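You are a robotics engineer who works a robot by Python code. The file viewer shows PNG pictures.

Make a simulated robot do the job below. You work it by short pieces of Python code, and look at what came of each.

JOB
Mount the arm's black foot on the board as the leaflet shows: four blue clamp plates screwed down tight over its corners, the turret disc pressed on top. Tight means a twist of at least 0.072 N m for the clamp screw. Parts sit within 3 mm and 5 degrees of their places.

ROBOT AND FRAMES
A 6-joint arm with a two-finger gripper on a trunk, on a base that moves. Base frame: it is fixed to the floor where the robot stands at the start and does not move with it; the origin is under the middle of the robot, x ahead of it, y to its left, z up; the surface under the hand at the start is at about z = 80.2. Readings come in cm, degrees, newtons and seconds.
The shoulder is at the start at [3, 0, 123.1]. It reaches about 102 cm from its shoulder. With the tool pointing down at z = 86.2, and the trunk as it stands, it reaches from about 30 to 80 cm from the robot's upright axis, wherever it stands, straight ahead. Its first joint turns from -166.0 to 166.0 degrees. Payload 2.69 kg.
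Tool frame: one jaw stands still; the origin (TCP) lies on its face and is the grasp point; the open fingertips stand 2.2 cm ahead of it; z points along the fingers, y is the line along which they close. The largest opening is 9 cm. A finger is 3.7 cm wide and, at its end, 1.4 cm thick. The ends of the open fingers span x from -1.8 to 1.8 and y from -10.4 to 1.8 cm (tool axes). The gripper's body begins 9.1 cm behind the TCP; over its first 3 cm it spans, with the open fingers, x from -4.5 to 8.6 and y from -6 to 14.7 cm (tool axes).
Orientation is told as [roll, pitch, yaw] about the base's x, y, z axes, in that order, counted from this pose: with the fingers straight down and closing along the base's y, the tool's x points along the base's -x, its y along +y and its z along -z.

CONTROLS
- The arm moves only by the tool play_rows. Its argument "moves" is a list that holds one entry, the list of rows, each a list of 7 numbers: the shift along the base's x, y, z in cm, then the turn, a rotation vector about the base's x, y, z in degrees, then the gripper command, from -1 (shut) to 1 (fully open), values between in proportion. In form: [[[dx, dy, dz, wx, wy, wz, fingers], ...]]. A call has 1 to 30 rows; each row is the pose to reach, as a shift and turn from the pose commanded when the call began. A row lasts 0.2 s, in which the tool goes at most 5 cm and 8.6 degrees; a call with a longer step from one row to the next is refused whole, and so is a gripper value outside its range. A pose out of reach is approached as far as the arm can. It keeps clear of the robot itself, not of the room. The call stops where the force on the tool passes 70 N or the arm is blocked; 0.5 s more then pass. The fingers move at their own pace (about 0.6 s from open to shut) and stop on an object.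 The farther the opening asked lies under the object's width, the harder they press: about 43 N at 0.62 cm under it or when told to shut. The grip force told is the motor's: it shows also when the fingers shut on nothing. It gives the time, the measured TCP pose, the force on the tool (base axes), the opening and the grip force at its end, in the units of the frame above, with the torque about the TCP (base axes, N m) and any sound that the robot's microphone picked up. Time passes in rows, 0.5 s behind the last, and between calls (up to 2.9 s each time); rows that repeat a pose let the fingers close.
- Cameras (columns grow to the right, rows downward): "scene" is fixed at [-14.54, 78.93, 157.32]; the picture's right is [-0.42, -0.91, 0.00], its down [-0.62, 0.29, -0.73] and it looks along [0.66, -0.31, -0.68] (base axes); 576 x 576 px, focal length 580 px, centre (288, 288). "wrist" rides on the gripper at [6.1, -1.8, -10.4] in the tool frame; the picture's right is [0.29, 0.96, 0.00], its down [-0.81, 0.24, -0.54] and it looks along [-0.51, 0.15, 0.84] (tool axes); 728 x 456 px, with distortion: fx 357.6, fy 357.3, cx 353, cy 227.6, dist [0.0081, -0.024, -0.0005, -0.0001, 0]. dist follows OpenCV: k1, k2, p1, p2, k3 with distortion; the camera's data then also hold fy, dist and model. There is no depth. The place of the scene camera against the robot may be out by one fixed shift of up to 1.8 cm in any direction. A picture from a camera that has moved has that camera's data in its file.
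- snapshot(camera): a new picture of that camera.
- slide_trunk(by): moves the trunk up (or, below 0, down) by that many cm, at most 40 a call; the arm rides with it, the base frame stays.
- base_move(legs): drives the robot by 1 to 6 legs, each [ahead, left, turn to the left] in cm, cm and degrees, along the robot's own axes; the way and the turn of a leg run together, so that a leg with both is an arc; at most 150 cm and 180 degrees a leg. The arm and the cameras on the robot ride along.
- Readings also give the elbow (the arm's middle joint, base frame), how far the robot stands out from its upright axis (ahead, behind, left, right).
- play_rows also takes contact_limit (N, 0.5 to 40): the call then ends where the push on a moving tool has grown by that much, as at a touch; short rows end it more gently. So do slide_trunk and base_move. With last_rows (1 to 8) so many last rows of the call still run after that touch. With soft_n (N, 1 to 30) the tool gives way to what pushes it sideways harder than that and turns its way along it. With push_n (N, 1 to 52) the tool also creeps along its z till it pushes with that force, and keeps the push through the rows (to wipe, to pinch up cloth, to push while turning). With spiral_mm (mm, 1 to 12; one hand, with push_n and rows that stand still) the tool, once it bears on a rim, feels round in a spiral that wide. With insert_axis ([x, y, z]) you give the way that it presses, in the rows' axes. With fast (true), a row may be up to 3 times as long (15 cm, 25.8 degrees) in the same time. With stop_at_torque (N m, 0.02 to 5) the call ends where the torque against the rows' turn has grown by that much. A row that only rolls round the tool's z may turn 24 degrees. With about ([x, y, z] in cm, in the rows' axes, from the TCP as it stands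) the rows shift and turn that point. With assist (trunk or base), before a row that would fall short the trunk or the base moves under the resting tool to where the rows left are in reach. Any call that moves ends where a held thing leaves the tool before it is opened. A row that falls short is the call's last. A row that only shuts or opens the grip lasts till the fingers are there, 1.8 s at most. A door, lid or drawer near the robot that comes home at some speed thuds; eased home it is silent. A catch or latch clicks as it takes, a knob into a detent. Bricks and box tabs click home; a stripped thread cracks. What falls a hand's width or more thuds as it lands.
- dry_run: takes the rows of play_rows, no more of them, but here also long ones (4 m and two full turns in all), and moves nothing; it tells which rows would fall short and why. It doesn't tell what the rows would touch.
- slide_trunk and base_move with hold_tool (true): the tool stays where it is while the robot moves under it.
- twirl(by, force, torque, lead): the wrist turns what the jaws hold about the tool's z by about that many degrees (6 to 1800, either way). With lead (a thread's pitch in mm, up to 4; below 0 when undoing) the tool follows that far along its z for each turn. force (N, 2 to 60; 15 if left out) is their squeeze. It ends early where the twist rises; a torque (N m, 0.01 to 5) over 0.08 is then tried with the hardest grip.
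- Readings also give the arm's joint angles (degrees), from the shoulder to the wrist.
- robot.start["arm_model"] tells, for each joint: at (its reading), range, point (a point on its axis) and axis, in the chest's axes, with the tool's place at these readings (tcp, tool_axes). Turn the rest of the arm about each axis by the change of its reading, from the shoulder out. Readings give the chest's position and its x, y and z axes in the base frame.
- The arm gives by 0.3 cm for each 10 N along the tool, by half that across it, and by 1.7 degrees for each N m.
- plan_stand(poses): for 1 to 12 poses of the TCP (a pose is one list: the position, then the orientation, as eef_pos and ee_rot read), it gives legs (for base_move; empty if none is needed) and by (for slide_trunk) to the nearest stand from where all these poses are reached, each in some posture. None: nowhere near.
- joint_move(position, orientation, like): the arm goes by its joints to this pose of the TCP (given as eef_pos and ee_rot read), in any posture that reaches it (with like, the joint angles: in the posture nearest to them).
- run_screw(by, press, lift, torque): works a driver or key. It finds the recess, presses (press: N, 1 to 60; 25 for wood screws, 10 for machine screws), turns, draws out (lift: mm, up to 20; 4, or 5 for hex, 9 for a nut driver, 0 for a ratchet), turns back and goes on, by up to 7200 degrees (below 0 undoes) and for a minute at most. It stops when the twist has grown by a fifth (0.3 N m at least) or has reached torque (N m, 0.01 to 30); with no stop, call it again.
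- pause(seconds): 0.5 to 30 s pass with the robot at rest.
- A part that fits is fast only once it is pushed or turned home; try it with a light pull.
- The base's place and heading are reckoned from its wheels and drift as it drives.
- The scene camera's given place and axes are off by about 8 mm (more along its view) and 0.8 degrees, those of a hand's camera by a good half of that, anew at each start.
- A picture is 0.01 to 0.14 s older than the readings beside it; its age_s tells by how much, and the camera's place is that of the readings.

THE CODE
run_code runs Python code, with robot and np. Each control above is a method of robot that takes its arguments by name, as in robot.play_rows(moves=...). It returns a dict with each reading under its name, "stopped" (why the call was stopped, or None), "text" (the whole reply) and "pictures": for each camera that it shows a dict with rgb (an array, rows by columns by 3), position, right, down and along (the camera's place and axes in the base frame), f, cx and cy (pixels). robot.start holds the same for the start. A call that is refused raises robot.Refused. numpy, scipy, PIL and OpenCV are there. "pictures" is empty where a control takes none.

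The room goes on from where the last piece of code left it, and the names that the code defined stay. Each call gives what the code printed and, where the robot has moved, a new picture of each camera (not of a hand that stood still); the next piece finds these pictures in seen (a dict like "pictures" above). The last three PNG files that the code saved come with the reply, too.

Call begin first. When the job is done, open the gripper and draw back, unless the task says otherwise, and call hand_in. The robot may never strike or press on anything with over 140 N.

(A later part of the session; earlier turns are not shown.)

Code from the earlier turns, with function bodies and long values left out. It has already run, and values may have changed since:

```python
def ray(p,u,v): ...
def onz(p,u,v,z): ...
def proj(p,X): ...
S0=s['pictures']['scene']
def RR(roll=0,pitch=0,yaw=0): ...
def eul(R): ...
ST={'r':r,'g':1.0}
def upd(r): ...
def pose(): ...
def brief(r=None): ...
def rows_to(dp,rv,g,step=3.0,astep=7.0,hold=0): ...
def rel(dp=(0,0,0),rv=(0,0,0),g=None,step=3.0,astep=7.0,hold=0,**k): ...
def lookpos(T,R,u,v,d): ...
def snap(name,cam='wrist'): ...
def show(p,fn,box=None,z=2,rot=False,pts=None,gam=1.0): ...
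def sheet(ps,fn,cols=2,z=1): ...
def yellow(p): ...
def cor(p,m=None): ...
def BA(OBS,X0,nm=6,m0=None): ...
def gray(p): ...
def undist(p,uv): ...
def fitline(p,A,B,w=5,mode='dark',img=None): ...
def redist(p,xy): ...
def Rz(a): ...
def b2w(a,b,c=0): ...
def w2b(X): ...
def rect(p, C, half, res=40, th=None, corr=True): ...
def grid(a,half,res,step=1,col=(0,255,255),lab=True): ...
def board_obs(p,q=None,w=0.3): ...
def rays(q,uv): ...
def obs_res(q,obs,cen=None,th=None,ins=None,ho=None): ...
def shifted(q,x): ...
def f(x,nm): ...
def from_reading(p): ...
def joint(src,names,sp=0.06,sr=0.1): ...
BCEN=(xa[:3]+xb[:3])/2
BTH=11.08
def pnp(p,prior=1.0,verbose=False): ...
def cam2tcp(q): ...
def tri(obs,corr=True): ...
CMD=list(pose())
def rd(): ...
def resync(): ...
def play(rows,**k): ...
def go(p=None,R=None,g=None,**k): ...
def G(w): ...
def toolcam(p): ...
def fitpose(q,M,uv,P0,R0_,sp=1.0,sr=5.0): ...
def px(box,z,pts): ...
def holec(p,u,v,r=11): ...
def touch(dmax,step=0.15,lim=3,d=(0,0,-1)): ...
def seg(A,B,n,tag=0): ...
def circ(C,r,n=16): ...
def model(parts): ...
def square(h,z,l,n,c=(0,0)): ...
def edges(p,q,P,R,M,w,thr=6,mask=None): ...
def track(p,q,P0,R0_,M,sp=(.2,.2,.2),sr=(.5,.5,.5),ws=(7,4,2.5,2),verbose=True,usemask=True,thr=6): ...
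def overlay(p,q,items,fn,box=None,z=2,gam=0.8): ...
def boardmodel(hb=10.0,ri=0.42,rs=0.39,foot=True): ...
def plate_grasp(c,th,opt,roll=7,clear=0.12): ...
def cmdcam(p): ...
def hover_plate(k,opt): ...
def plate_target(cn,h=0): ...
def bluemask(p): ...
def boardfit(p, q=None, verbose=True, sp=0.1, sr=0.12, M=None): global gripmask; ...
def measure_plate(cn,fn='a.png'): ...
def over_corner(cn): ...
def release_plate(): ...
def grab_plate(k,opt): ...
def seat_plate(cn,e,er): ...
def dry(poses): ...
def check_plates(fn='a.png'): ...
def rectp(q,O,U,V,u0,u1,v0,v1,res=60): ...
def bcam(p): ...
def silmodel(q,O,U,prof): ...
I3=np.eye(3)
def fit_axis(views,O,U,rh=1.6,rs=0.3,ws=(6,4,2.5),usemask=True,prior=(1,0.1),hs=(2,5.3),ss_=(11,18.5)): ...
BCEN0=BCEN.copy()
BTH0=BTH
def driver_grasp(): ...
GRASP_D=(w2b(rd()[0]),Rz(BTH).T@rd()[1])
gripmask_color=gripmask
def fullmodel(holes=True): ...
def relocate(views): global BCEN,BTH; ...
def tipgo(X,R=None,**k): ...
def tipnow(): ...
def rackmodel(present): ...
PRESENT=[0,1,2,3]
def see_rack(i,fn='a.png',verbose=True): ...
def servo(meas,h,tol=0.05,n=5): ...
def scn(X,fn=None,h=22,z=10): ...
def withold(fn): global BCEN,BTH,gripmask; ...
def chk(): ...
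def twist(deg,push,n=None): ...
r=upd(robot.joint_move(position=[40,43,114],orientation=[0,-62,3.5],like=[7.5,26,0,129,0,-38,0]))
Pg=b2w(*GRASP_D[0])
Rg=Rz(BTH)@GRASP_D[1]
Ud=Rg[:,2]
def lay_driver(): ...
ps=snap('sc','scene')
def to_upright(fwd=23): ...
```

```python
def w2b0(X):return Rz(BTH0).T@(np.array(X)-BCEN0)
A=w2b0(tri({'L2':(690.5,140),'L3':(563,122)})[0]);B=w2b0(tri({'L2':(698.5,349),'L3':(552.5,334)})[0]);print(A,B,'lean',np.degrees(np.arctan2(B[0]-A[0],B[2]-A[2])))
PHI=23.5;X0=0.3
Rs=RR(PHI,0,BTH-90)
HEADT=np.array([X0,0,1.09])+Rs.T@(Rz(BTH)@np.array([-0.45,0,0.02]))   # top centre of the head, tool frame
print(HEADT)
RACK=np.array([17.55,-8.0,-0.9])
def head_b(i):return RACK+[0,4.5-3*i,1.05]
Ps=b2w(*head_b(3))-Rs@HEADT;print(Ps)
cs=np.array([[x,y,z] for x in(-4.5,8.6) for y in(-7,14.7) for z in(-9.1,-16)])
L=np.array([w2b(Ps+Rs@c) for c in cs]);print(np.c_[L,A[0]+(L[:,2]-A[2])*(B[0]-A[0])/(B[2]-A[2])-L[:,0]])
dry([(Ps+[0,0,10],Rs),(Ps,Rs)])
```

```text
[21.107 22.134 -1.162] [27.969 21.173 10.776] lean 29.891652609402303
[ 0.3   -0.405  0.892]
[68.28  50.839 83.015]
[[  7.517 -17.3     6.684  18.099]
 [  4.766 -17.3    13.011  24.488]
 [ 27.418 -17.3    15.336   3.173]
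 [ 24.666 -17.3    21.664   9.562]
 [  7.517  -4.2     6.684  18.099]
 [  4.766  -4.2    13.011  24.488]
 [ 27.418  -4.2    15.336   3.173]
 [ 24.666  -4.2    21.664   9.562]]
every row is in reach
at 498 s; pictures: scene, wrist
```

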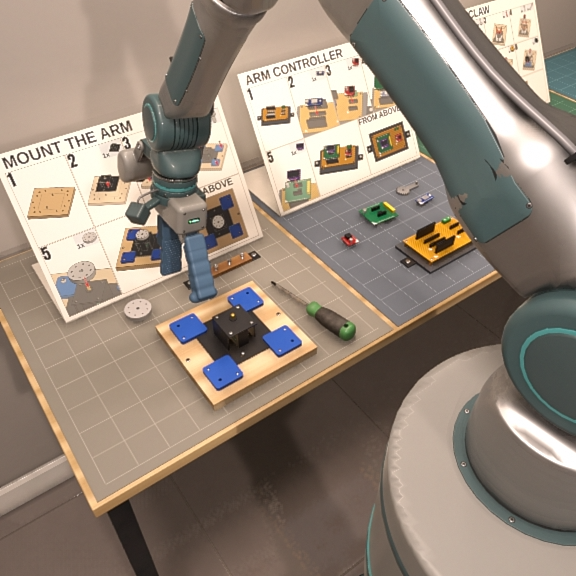

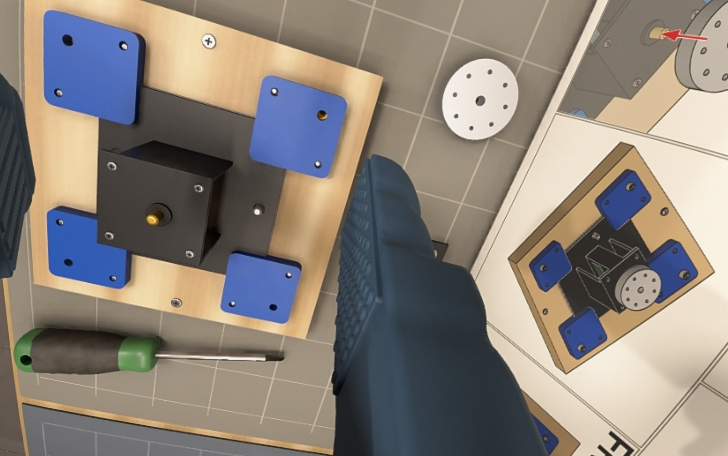

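```python
go([60,56,97],Rs,g=G(1.35),astep=5)
go(Ps+[0,0,8],Rs,step=2)
r=go(Ps+[0,0,1.5],Rs,step=0.5,contact_limit=3,hold=1);brief()
def rackmodel(present):
    parts=[seg((1.2*s_,-5.8,0),(1.2*s_,5.8,0),40) for s_ in(1,-1)]+[seg((-1,6*s_,0),(1,6*s_,0),8) for s_ in(1,-1)]
    parts+=[circ((0,4.5-3*i,1.05),0.29,16) for i in present]
    return model(parts)
def see_head(i,fn='a.png',verbose=True,ws=(8,5,3,2)):
    p=snap('r');q=cmdcam(p);M=rackmodel(PRESENT)
    Pk,Rk=track(p,q,b2w(*RACK),Rz(BTH),M,sp=(.2,.2,.1),sr=(.15,.15,.3),ws=ws,verbose=verbose)
    Pt,Rt=cam2tcp(q);e=Rk.T@(Pt+Rt@HEADT-Pk)-np.array([0,4.5-3*i,1.05])
    overlay(p,q,[(Pk,Rk,M),(Pt+Rt@HEADT,I3,model([circ((0,0,0),0.01,2)]))],fn,(240,0,480,280),4,gam=0.6)
    print('hand-screw',e);return e
e=see_head(3)
```

```text
t 505.4 pos [68.32, 50.86, 84.52] rot [23.3, -0.3, -78.9] F [0.1, 0.3, 0.3] T [-0.03, 0.02, -0.01] w 1.35 gf 0.0 stop None []
track n 63 med 0.11 d [-0.049 -0.043  0.083 -0.017  0.036  0.037] sig [0.011 0.009 0.024 0.126 0.13  0.115]
hand-screw [0.053 0.039 1.401]
at 505 s; pictures: scene, wrist, a.png
```

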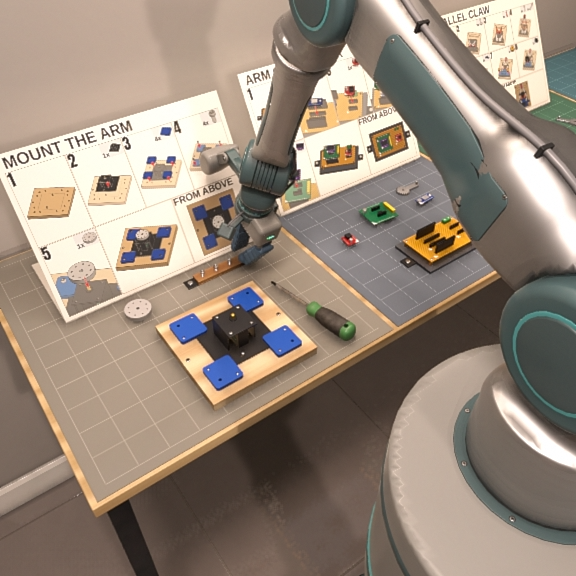

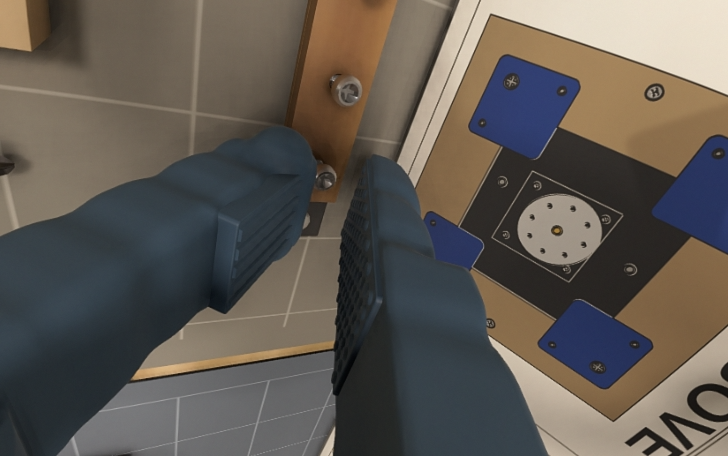

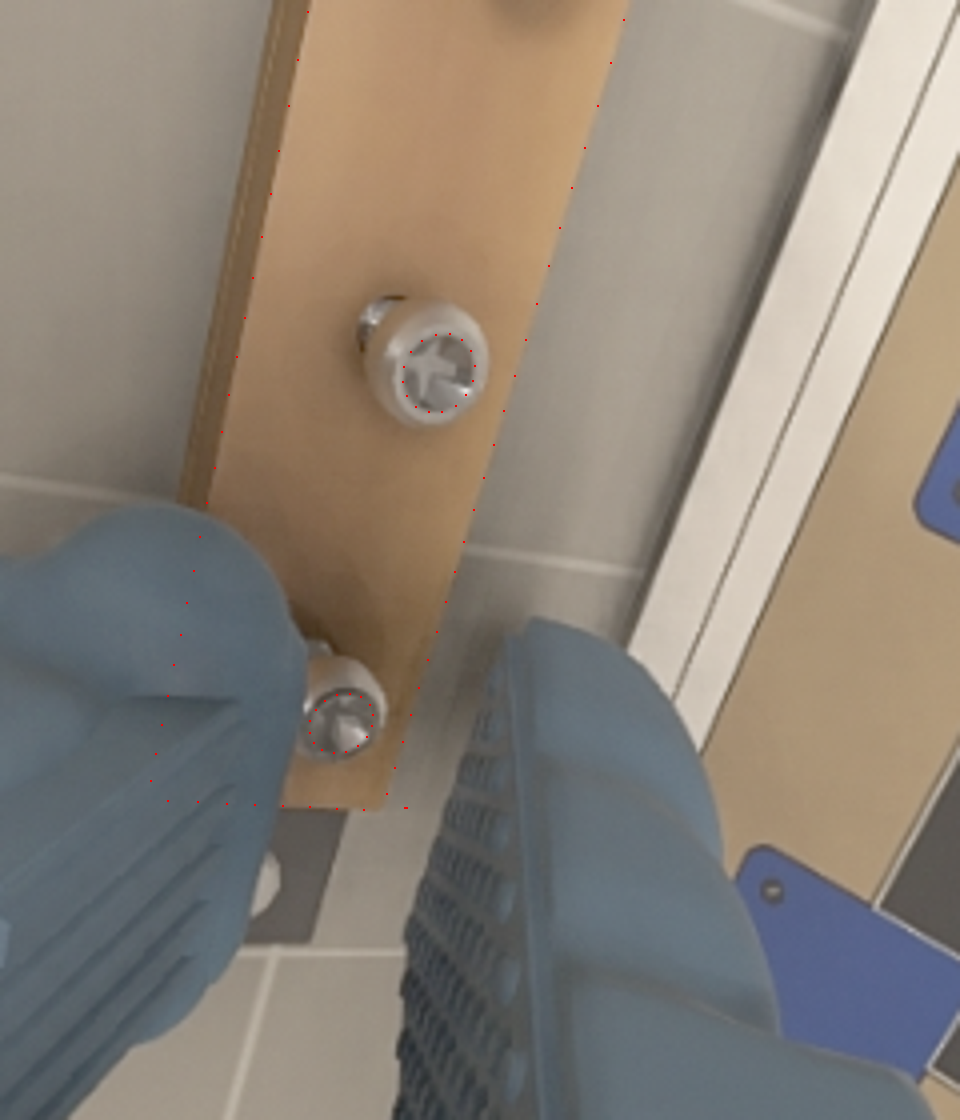

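```python
r=rel(Rz(BTH)@np.array([-e[0]+0.05,-e[1],0.5-e[2]]),step=0.2,contact_limit=3,hold=1);brief();e=see_head(3)
r=rel(Rz(BTH)@np.array([-e[0]+0.03,0,-e[2]]),step=0.1,contact_limit=4,hold=2);brief();e=see_head(3)
```

```text
t 506.8 pos [68.39, 50.81, 83.72] rot [23.3, -0.2, -78.9] F [-0.6, 0.1, -0.4] T [0.0, 0.0, 0.03] w 1.35 gf 0.1 stop None []
track n 68 med 0.11 d [ 0.038  0.04   0.055 -0.034  0.01   0.04 ] sig [0.011 0.008 0.022 0.121 0.126 0.106]
hand-screw [-0.019 -0.113  0.594]
t 508.6 pos [68.38, 50.88, 83.14] rot [23.3, -0.2, -78.9] F [0.5, 0.1, 2.3] T [-0.01, -0.01, -0.01] w 1.32 gf 0.1 stop None [('mean force', [0.66, 0.35, 3.13])]
track n 63 med 0.12 d [ 0.069  0.003 -0.035 -0.02   0.018  0.064] sig [0.011 0.008 0.02  0.117 0.128 0.123]
hand-screw [ 0.032 -0.033  0.12 ]
at 509 s; pictures: scene, wrist, a.png
```

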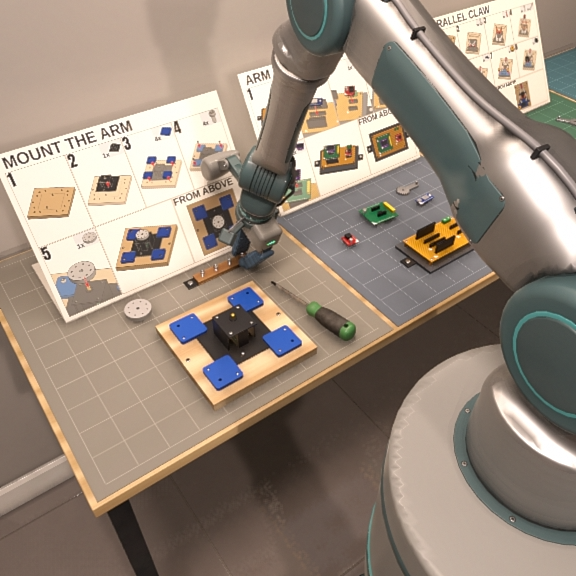

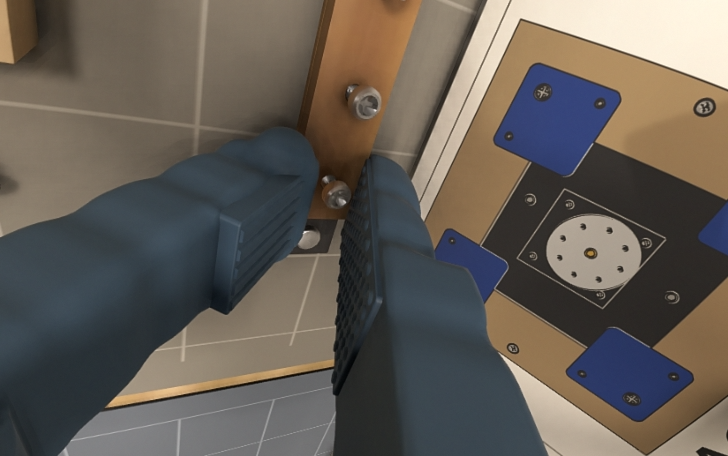

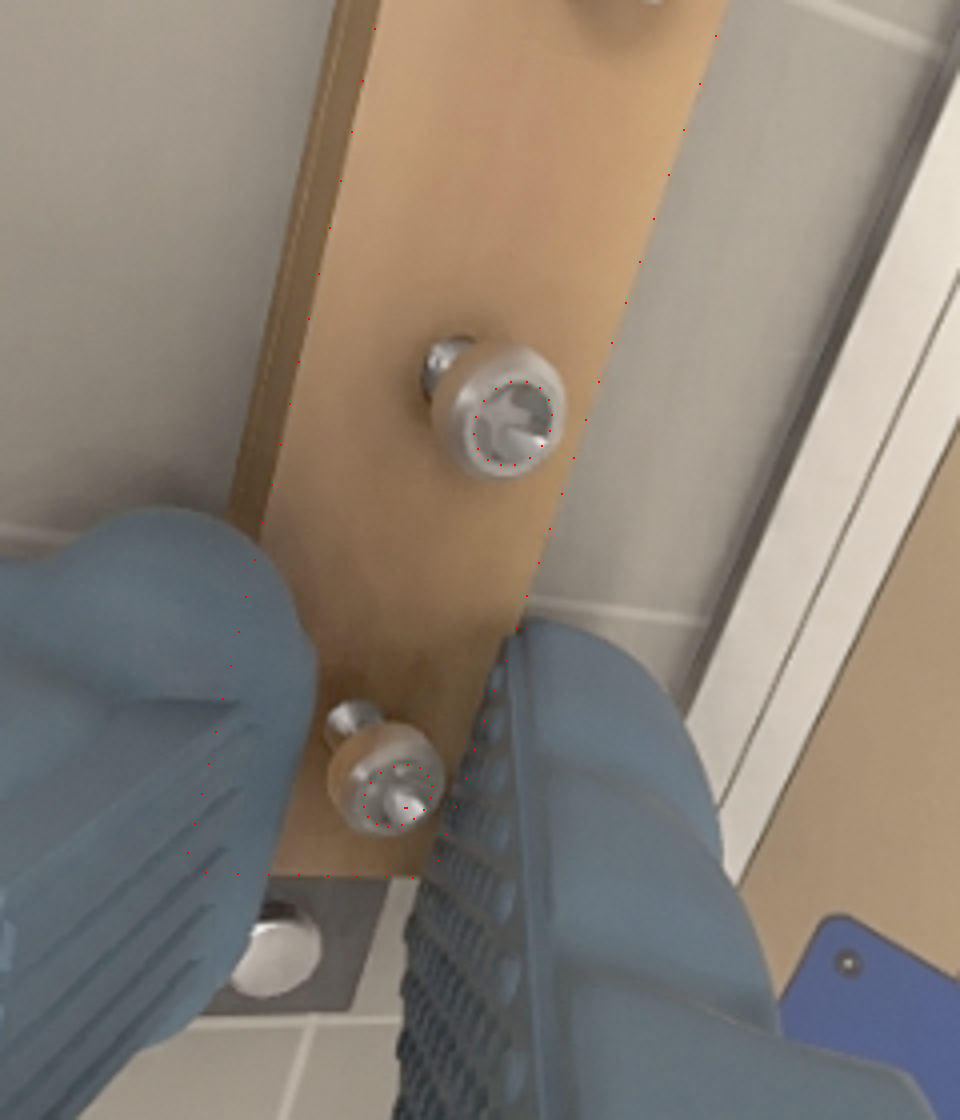

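```python
r=rel(g=G(0.68),hold=4);brief();e=see_head(3)
```

```text
t 510.0 pos [68.39, 50.85, 83.1] rot [23.4, 0.0, -79.0] F [0.0, 0.7, 2.2] T [0.04, 0.01, 0.0] w 0.71 gf 1.4 stop None [('mean force', [0.16, 0.09, 2.12])]
track n 56 med 0.08 d [ 0.063  0.016 -0.032 -0.007  0.039 -0.026] sig [0.012 0.009 0.023 0.126 0.131 0.128]
hand-screw [ 0.05  -0.057  0.1  ]
at 510 s; pictures: scene, wrist, a.png
```

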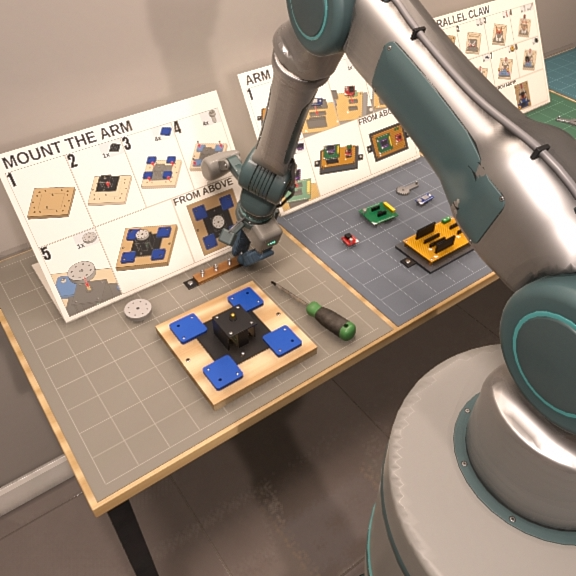

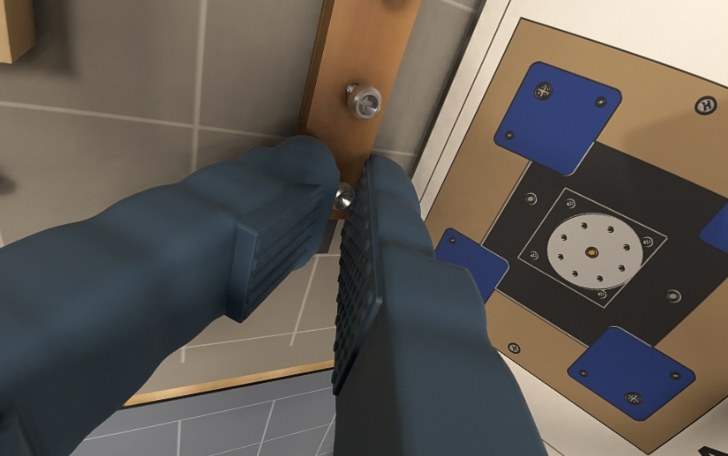

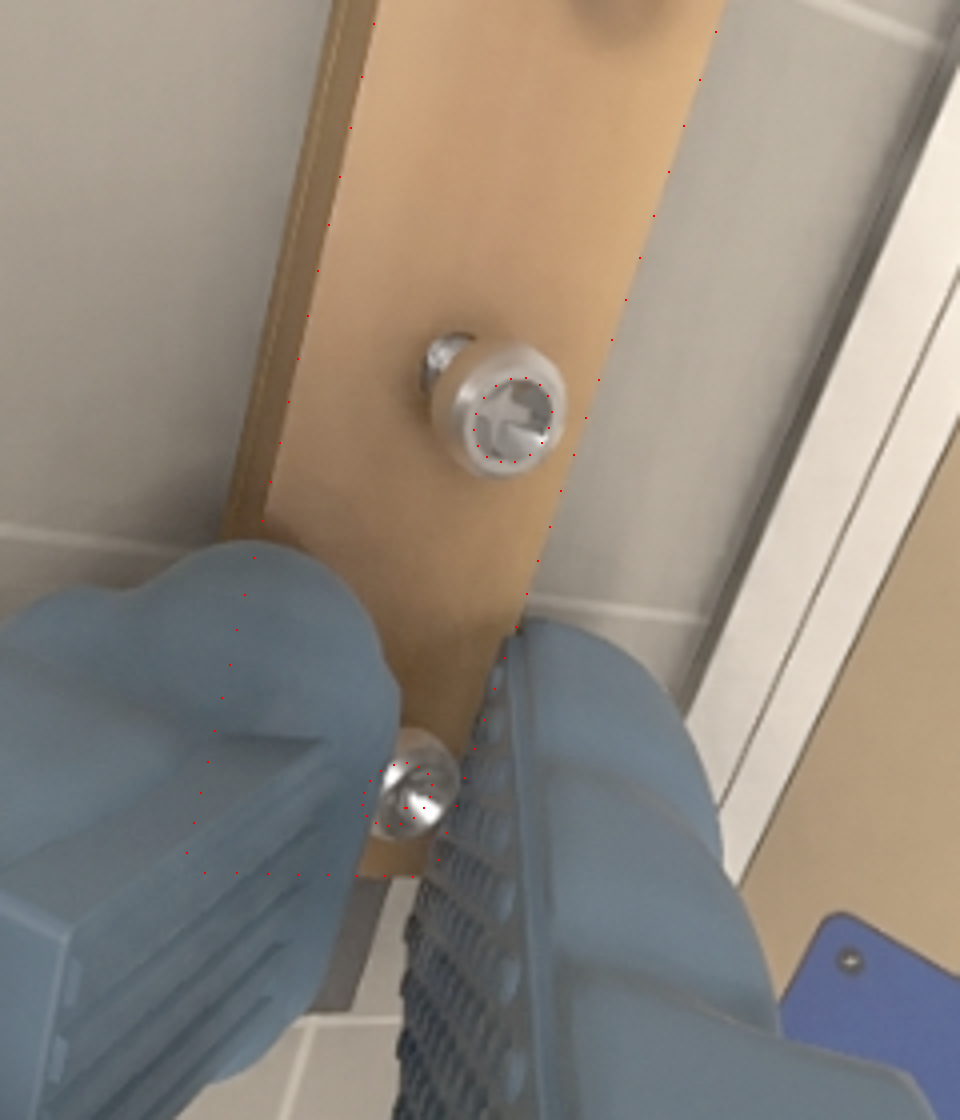

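```python
def see_head(i,fn='a.png',verbose=False,ws=(6,4,2.5,2),box=(280,60,420,240),z=6):
    p=snap('r');q=cmdcam(p);M=rackmodel([j for j in PRESENT if j!=i])
    Pk,Rk=track(p,q,b2w(*RACK),Rz(BTH),M,sp=(.2,.2,.06),sr=(.15,.15,.3),ws=ws,verbose=verbose)
    Pt,Rt=cam2tcp(q);e=Rk.T@(Pt+Rt@HEADT-Pk)-np.array([0,4.5-3*i,1.05])
    H=model([circ((0,4.5-3*i,1.05),0.29,16),circ((0,4.5-3*i,0),0.27,12)])
    see_head.im=overlay(p,q,[(Pk,Rk,M),(Pk,Rk,H)],fn,box,z,gam=0.6)
    print('hand-screw',e);return e
rel(g=G(1.2),hold=2)
rel(Rz(BTH)@np.array([-0.13,0,0.1]),hold=2);brief();e=see_head(3)
```

```text
t 511.8 pos [68.22, 50.78, 83.04] rot [23.2, 0.0, -79.0] F [-0.6, -0.3, 1.1] T [0.01, 0.03, 0.03] w 1.17 gf 0.0 stop None [('mean force', [-0.52, -0.39, 1.06])]
hand-screw [-0.044 -0.027  0.078]
at 512 s; pictures: scene, wrist, a.png
```

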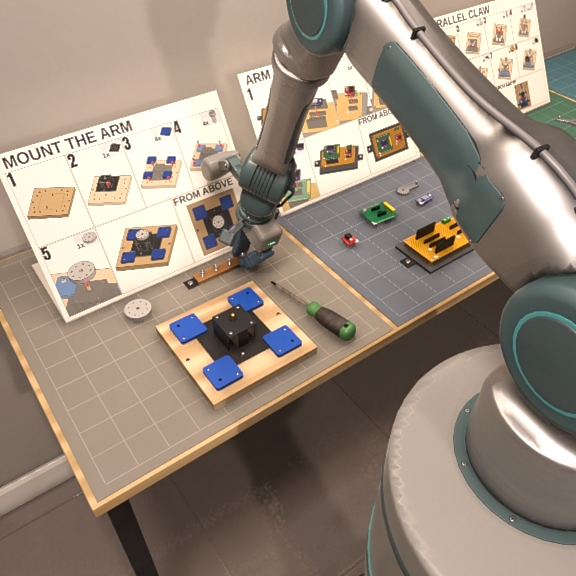

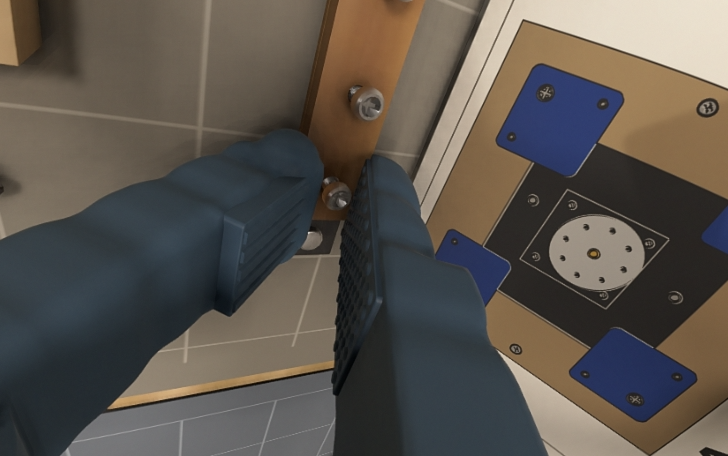

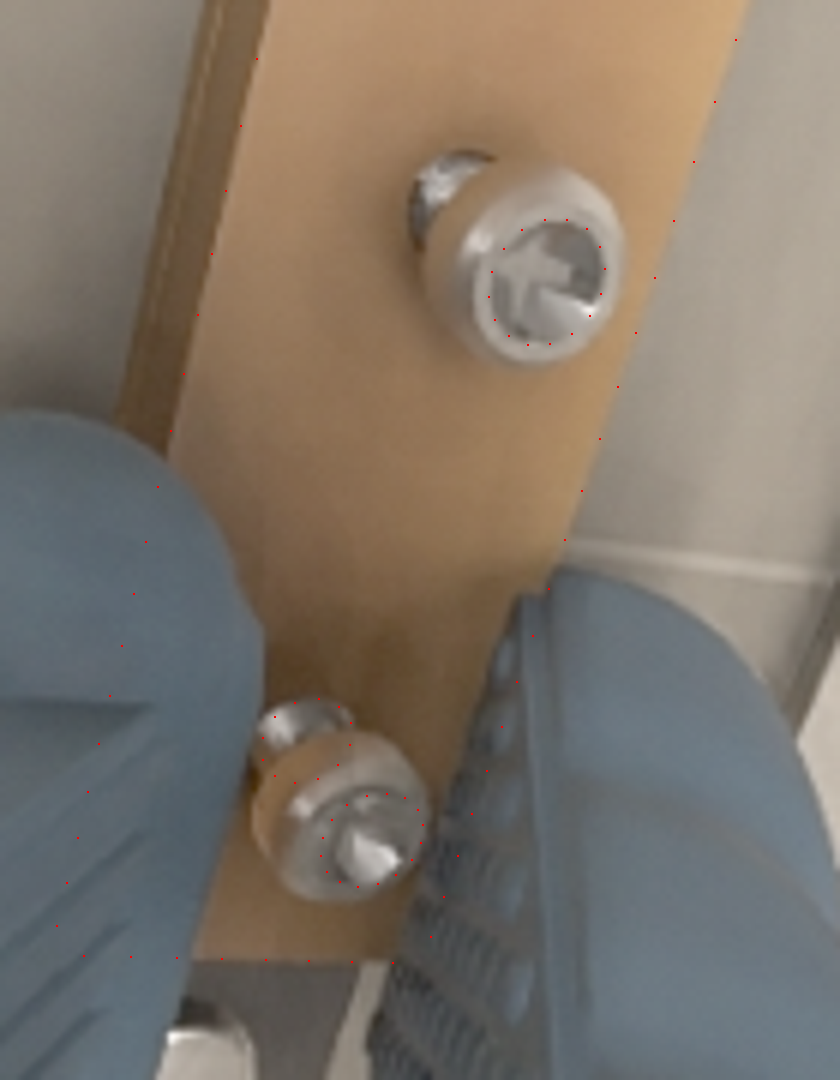

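```python
rel(Rz(BTH)@np.array([-0.04,0,0]),g=G(0.55),hold=4);brief();e=see_head(3)
```

```text
t 513.1 pos [68.15, 50.79, 83.07] rot [23.4, -0.4, -79.1] F [0.6, 1.1, 0.1] T [0.03, -0.02, -0.01] w 0.7 gf 6.4 stop None [('mean force', [0.1, 0.17, 0.0])]
hand-screw [-0.094 -0.007  0.101]
at 513 s; pictures: scene, wrist, a.png
```

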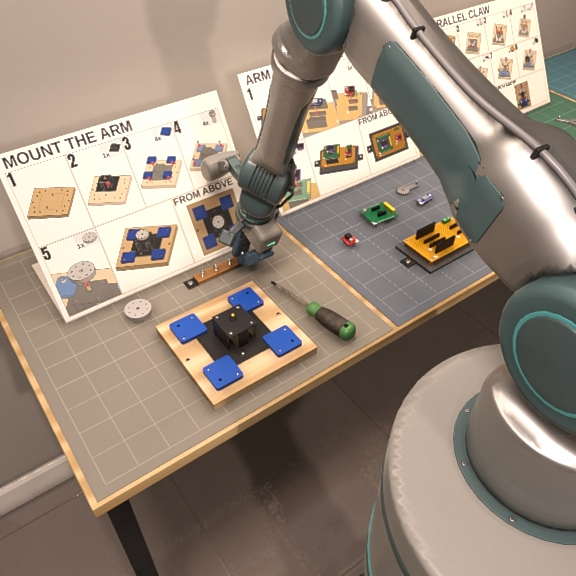

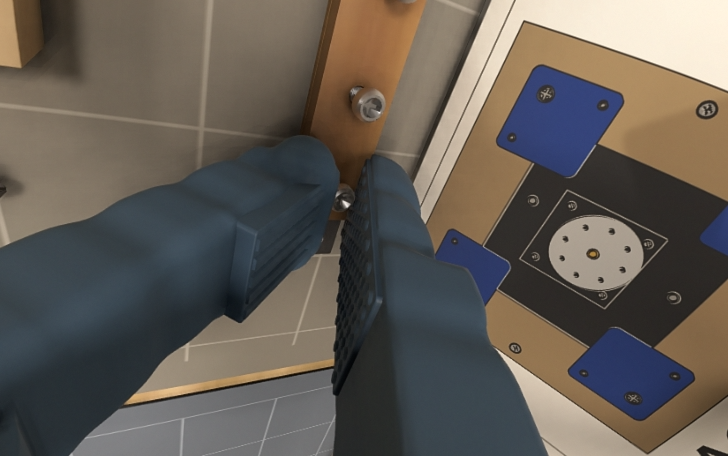

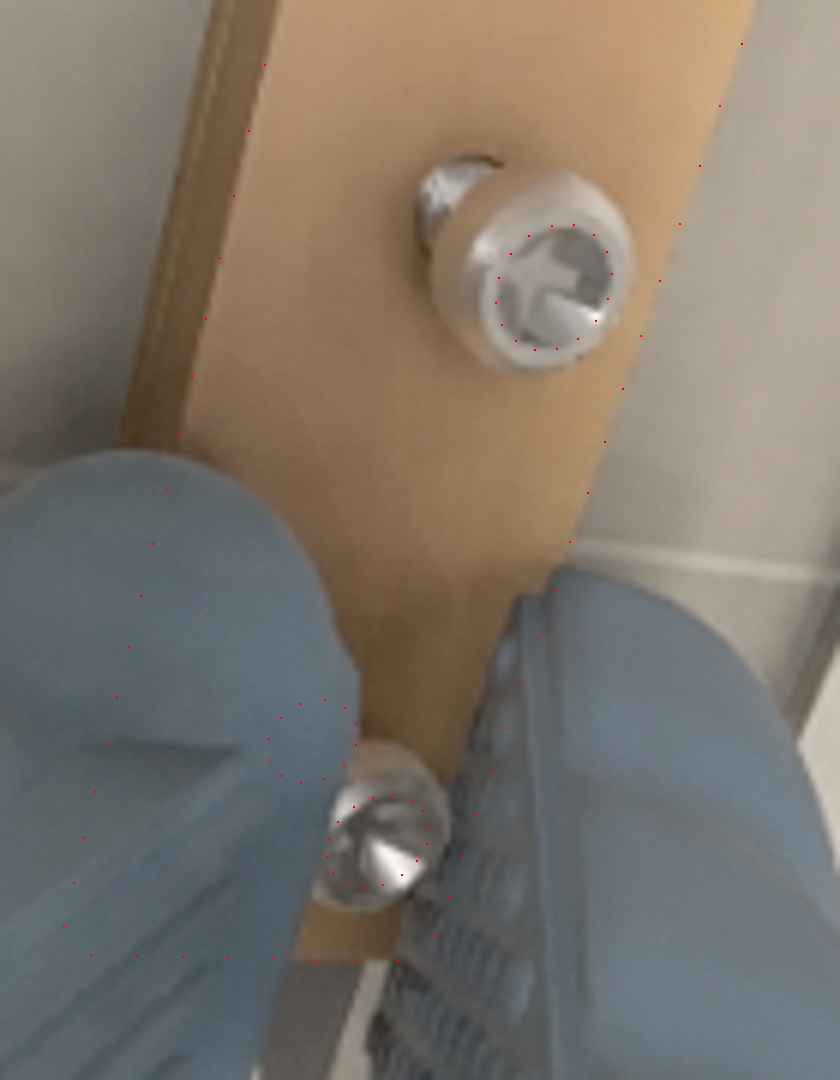

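```python
def headview(z=8): 
    p=snap('hv');return show(p,None,(305,160,385,240),z,gam=0.55)
i0=headview();ims=[i0]
for dz in(0.35,0.5,1.5):
    rel([0,0,dz],step=0.07 if dz<1 else 0.3,hold=1);brief();ims.append(headview())
sheet(ims,'a.png')
scn(rd()[0]+[0,0,-2],'b.png',h=25,z=12)
```

```text
STOP stopped in row 4: the held thing left the tool; the commanded pose is now the measured one
t 514.3 pos [68.08, 50.82, 83.3] rot [23.4, -0.4, -79.1] F [0.5, -0.4, -1.2] T [0.01, -0.01, -0.02] w 0.55 gf 2.3 stop stopped in row 4: the held thing left the tool; the commanded pose is now the measured one []
t 516.1 pos [68.28, 50.81, 83.82] rot [23.5, -0.4, -78.9] F [-0.1, 0.0, 0.5] T [0.0, -0.01, 0.0] w 0.52 gf 0.1 stop None []
t 517.4 pos [68.13, 50.84, 85.29] rot [23.7, -0.3, -79.0] F [-0.2, 0.8, 0.5] T [0.02, 0.02, -0.02] w 0.52 gf 0.0 stop None []
at 517 s; pictures: scene, wrist, a.png, b.png
```

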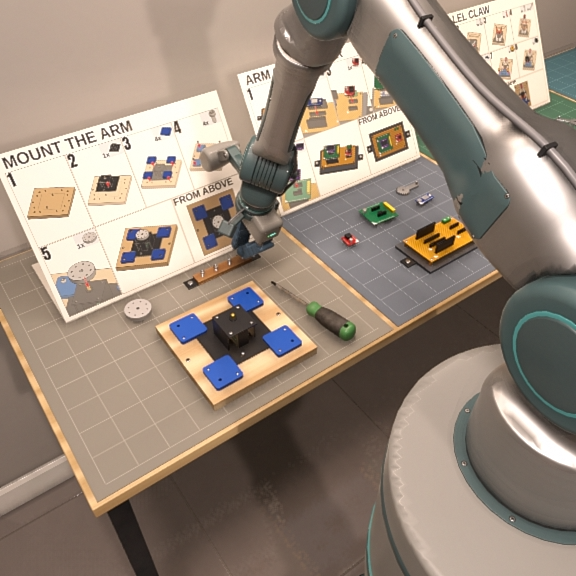

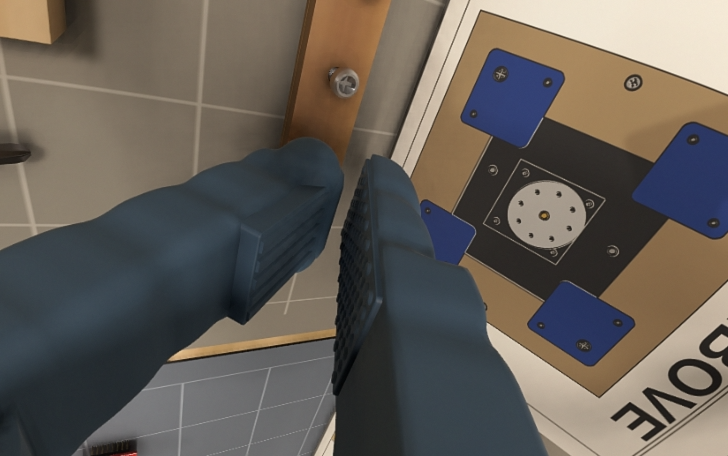

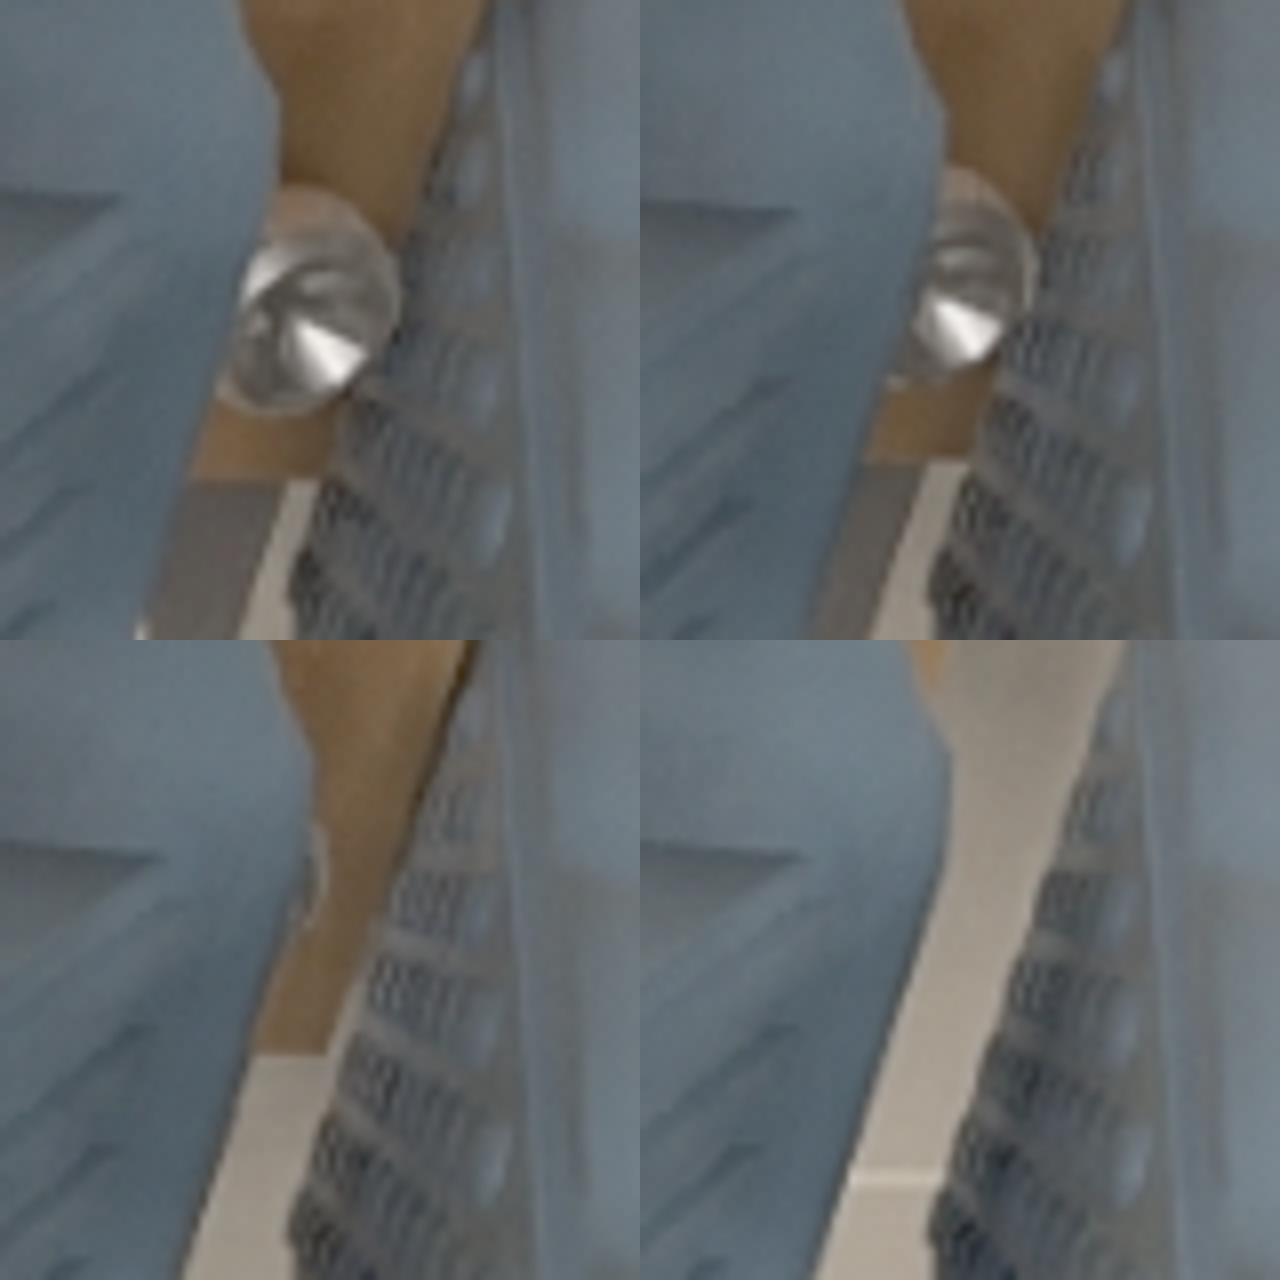

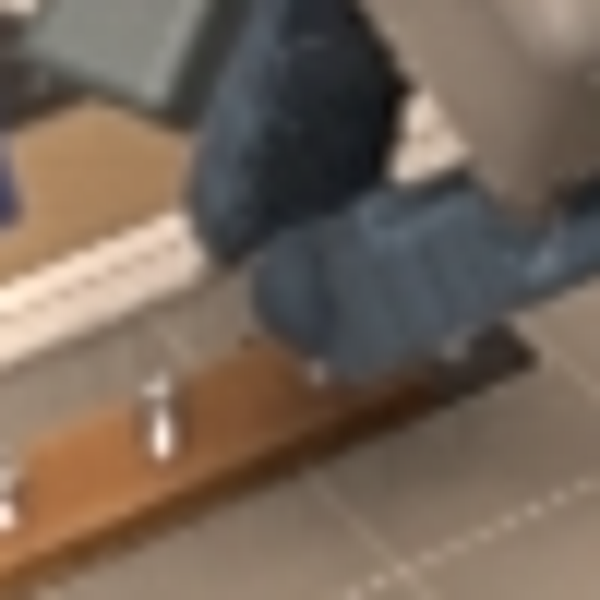

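```python
PHI=27.5;Rs=RR(PHI,0,BTH-90);HEADT=np.array([0.3,-0.342,0.958])
def approach_screw(i):
    Ps=b2w(*head_b(i))-Rs@HEADT
    r=go(Ps+[0,0,1.6],Rs,g=G(1.15),step=0.6,contact_limit=3,hold=1)
    e=see_head(i)
    r=rel(Rz(BTH)@np.array([-e[0]+0.03,-e[1],0.55-e[2]]),step=0.2,contact_limit=3,hold=1);e=see_head(i)
    r=rel(Rz(BTH)@np.array([-e[0]+0.02,-0.5*e[1],0.25-e[2]]),step=0.1,hold=1);e=see_head(i)
    r=rel(Rz(BTH)@np.array([-e[0]*0.7,0,-e[2]]),step=0.1,hold=2);brief();e=see_head(i)
    return e
e=approach_screw(3);i0=see_head.im
r=rel(g=G(0.68),hold=3);brief();e=see_head(3);sheet([i0,see_head.im],'a.png')
```

```text
resync [ 0.031 -0.069  0.537]
hand-screw [-0.086 -0.015  2.077]
hand-screw [ 0.064 -0.011  0.519]
hand-screw [0.009 0.008 0.225]
t 522.5 pos [68.4, 50.91, 83.07] rot [23.5, -0.7, -79.0] F [-0.9, 0.6, 1.3] T [0.0, 0.0, -0.01] w 1.14 gf 0.1 stop None [('mean force', [0.14, -0.05, -0.16])]
hand-screw [0.099 0.035 0.064]
t 523.7 pos [68.36, 50.86, 83.09] rot [23.5, -0.6, -79.0] F [-0.6, 0.7, 1.7] T [0.03, -0.02, -0.04] w 0.69 gf 0.5 stop None [('mean force', [0.1, 0.28, 1.05])]
hand-screw [ 0.046 -0.01   0.094]
at 524 s; pictures: scene, wrist, a.png
```

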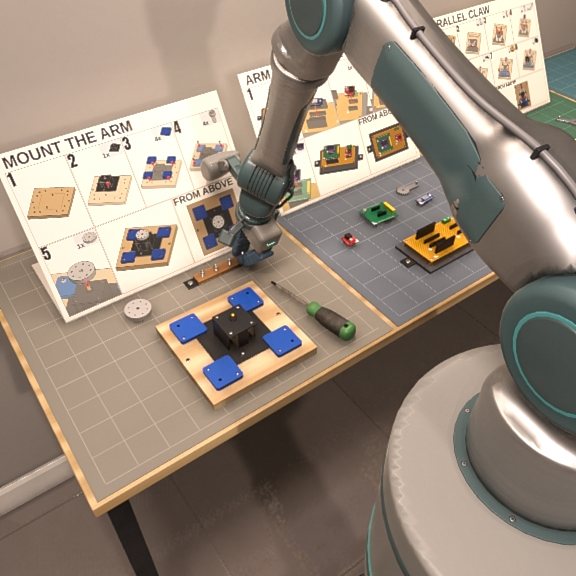

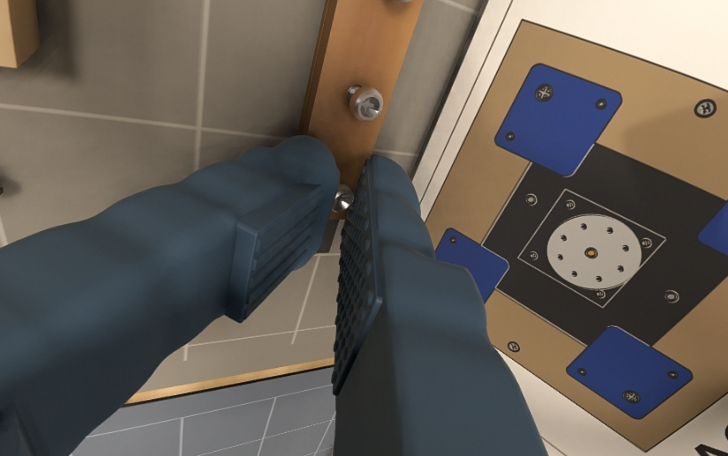

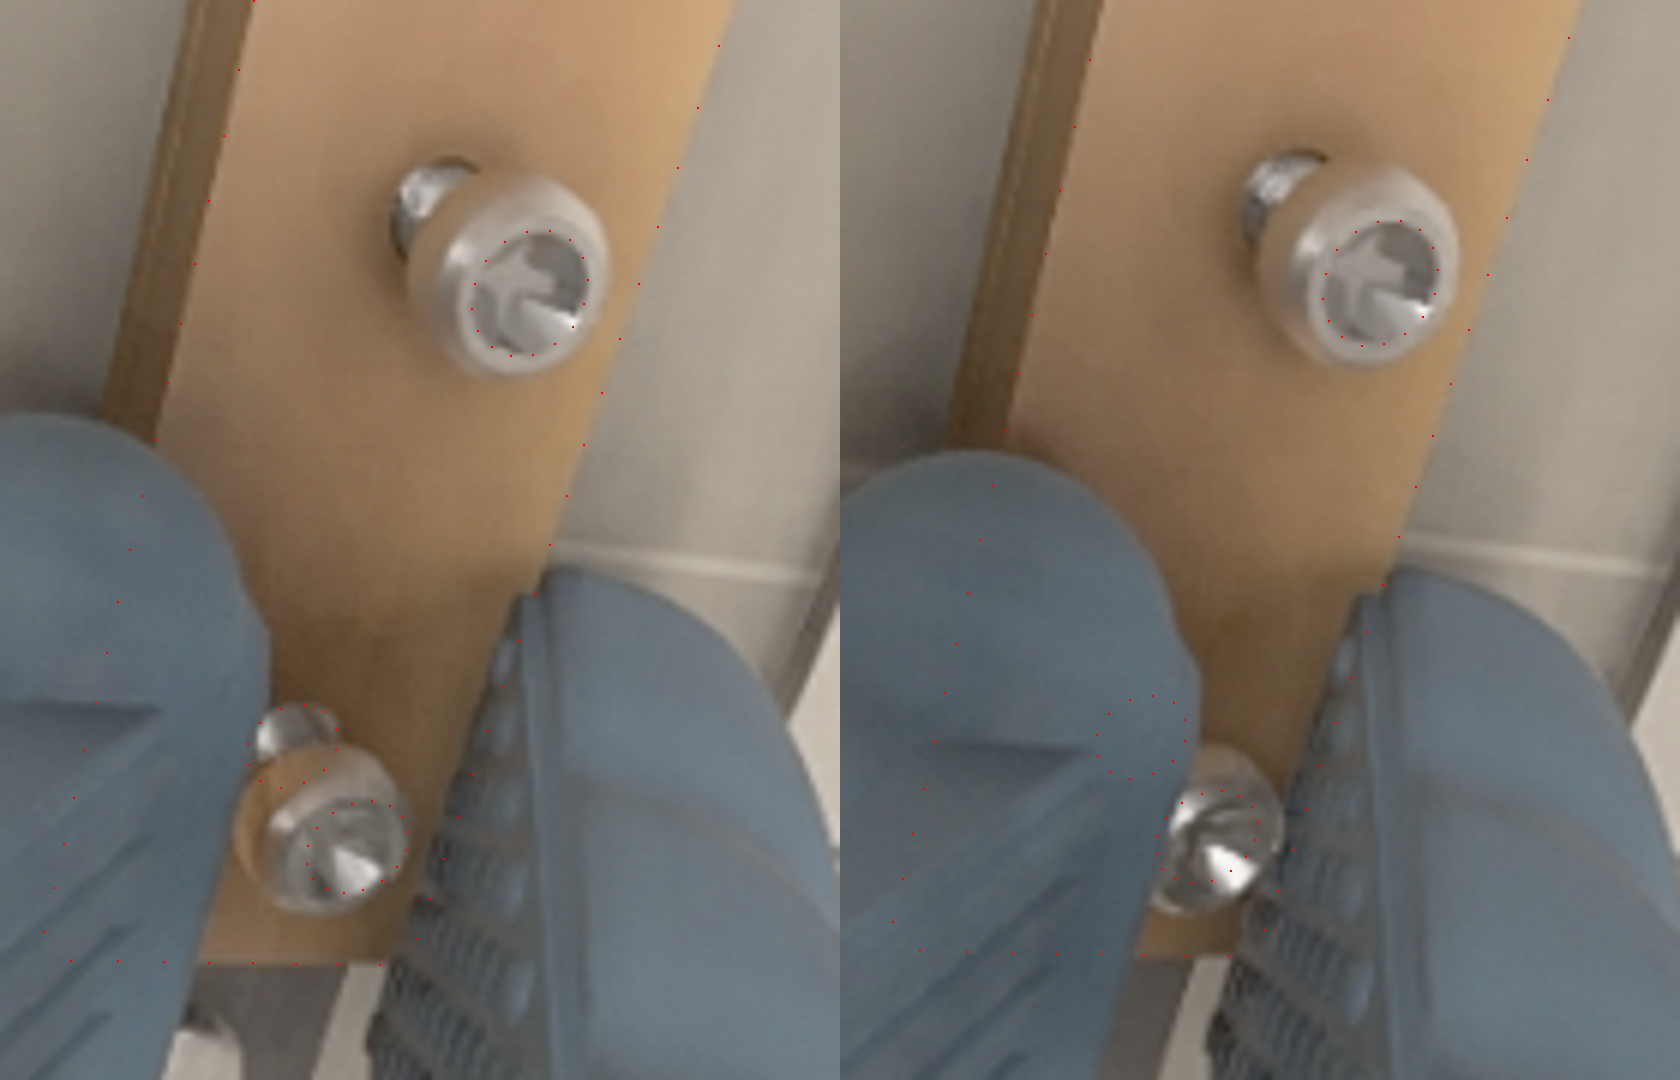

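```python
rel(g=G(1.15),hold=2);rel([0,0,2.0],step=0.4)
Ps=b2w(*head_b(3))-Rs@HEADT
print(eul(CMD[1]),eul(Rs))
r=go(Ps+[0,0,2.0],Rs,step=0.6,hold=1);print(r['text'])
```

```text
[ 23.763  -0.519 -79.1  ] [ 27.5     0.    -78.781]
time_s: 526.4
eef_pos: [68.15, 50.83, 85.14]
ee_rot: [23.6, -0.8, -79.2]
wrist_force: [0.1, 0.2, 0.0]
ft_torque: [-0.02, -0.03, 0.0]
grip_width: 1.18
grip_force: 0.2
joint angles: [5.5, 61.4, 0.0, 92.6, 37.7, 2.6, 46.8]
elbow: [38.34, 47.42, 139.0]
out of reach, approached as far as the arm can: row 1 (row 1: the arm can't take that pose from this posture; short by 0.1 cm and 3.0 degrees)
joints allow a turn about the tool's z of: [160.0, -230.0]
trunk travel left (down, up): [-30.0, 24.0]
robot x, y, heading: [-1.83, 43.71, 10.8]
stands out: [81.5, 27.0, 27.0, 27.0]
chest position: [-1.37, 43.53, 123.08]
chest axes: [[0.9827, 0.185, -0.0039], [-0.185, 0.9827, 0.0004], [0.0039, 0.0004, 1.0]]
at 526 s; pictures: scene, wrist
```

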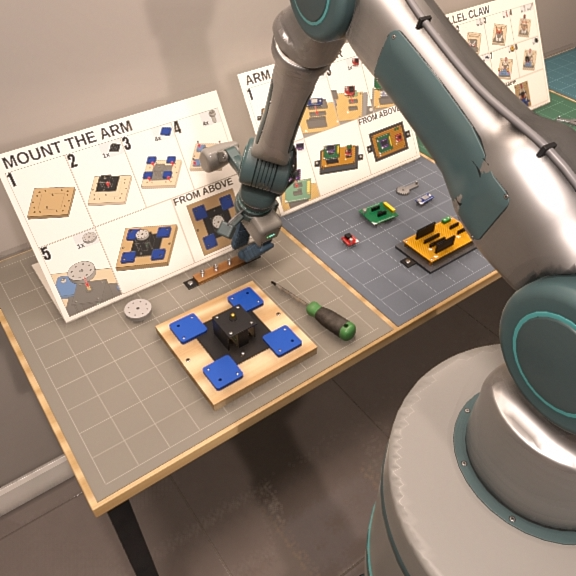

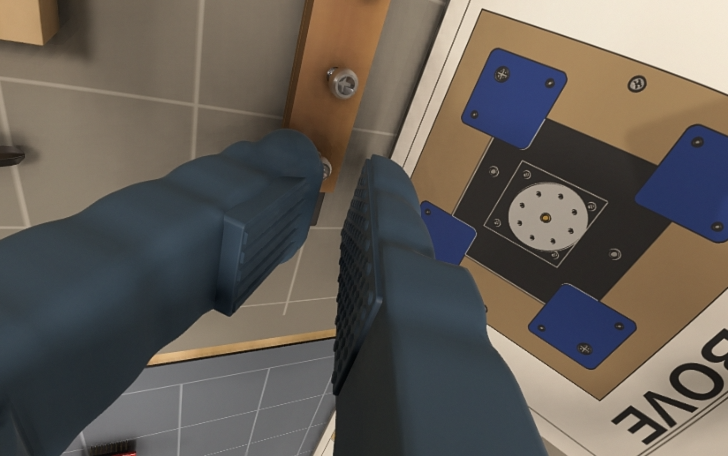

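```python
_play=play
def play(rows,**k):
    r=_play(rows,**k)
    if 'out of reach' in r['text']:
        print([l for l in r['text'].split('\n') if 'out of reach' in l]);resync();raise RuntimeError('out of reach')
    return r
resync();rel([-1,0,5],step=1)
r=upd(robot.slide_trunk(by=-18,hold_tool=True));resync();print(r['text'])
r=go(Ps+[0,0,5],Rs,step=1,hold=1);brief();print(r['joint angles'])
```

```text
time_s: 531.2
eef_pos: [67.16, 50.66, 90.11]
ee_rot: [23.9, -0.8, -79.1]
wrist_force: [-0.1, -0.7, 0.6]
ft_torque: [-0.03, 0.0, 0.01]
grip_width: 1.18
grip_force: 0.1
joint angles: [5.5, 35.8, 0.0, 99.0, 4.4, 21.2, 80.3]
elbow: [27.94, 46.32, 135.73]
trunk travel left (down, up): [-12.0, 42.0]
robot x, y, heading: [-1.83, 43.71, 10.8]
stands out: [80.3, 27.0, 27.0, 27.0]
chest position: [-1.44, 43.69, 105.0]
chest axes: [[0.9827, 0.185, -0.0034], [-0.185, 0.9827, 0.0003], [0.0034, 0.0004, 1.0]]
t 532.7 pos [68.26, 51.0, 88.11] rot [27.3, -0.2, -78.7] F [-0.5, -0.1, -0.1] T [-0.01, -0.03, -0.02] w 1.18 gf 0.1 stop None []
[5.8, 38.1, 0.0, 99.7, 10.9, 15.0, 73.7]
at 533 s; pictures: scene, wrist
```

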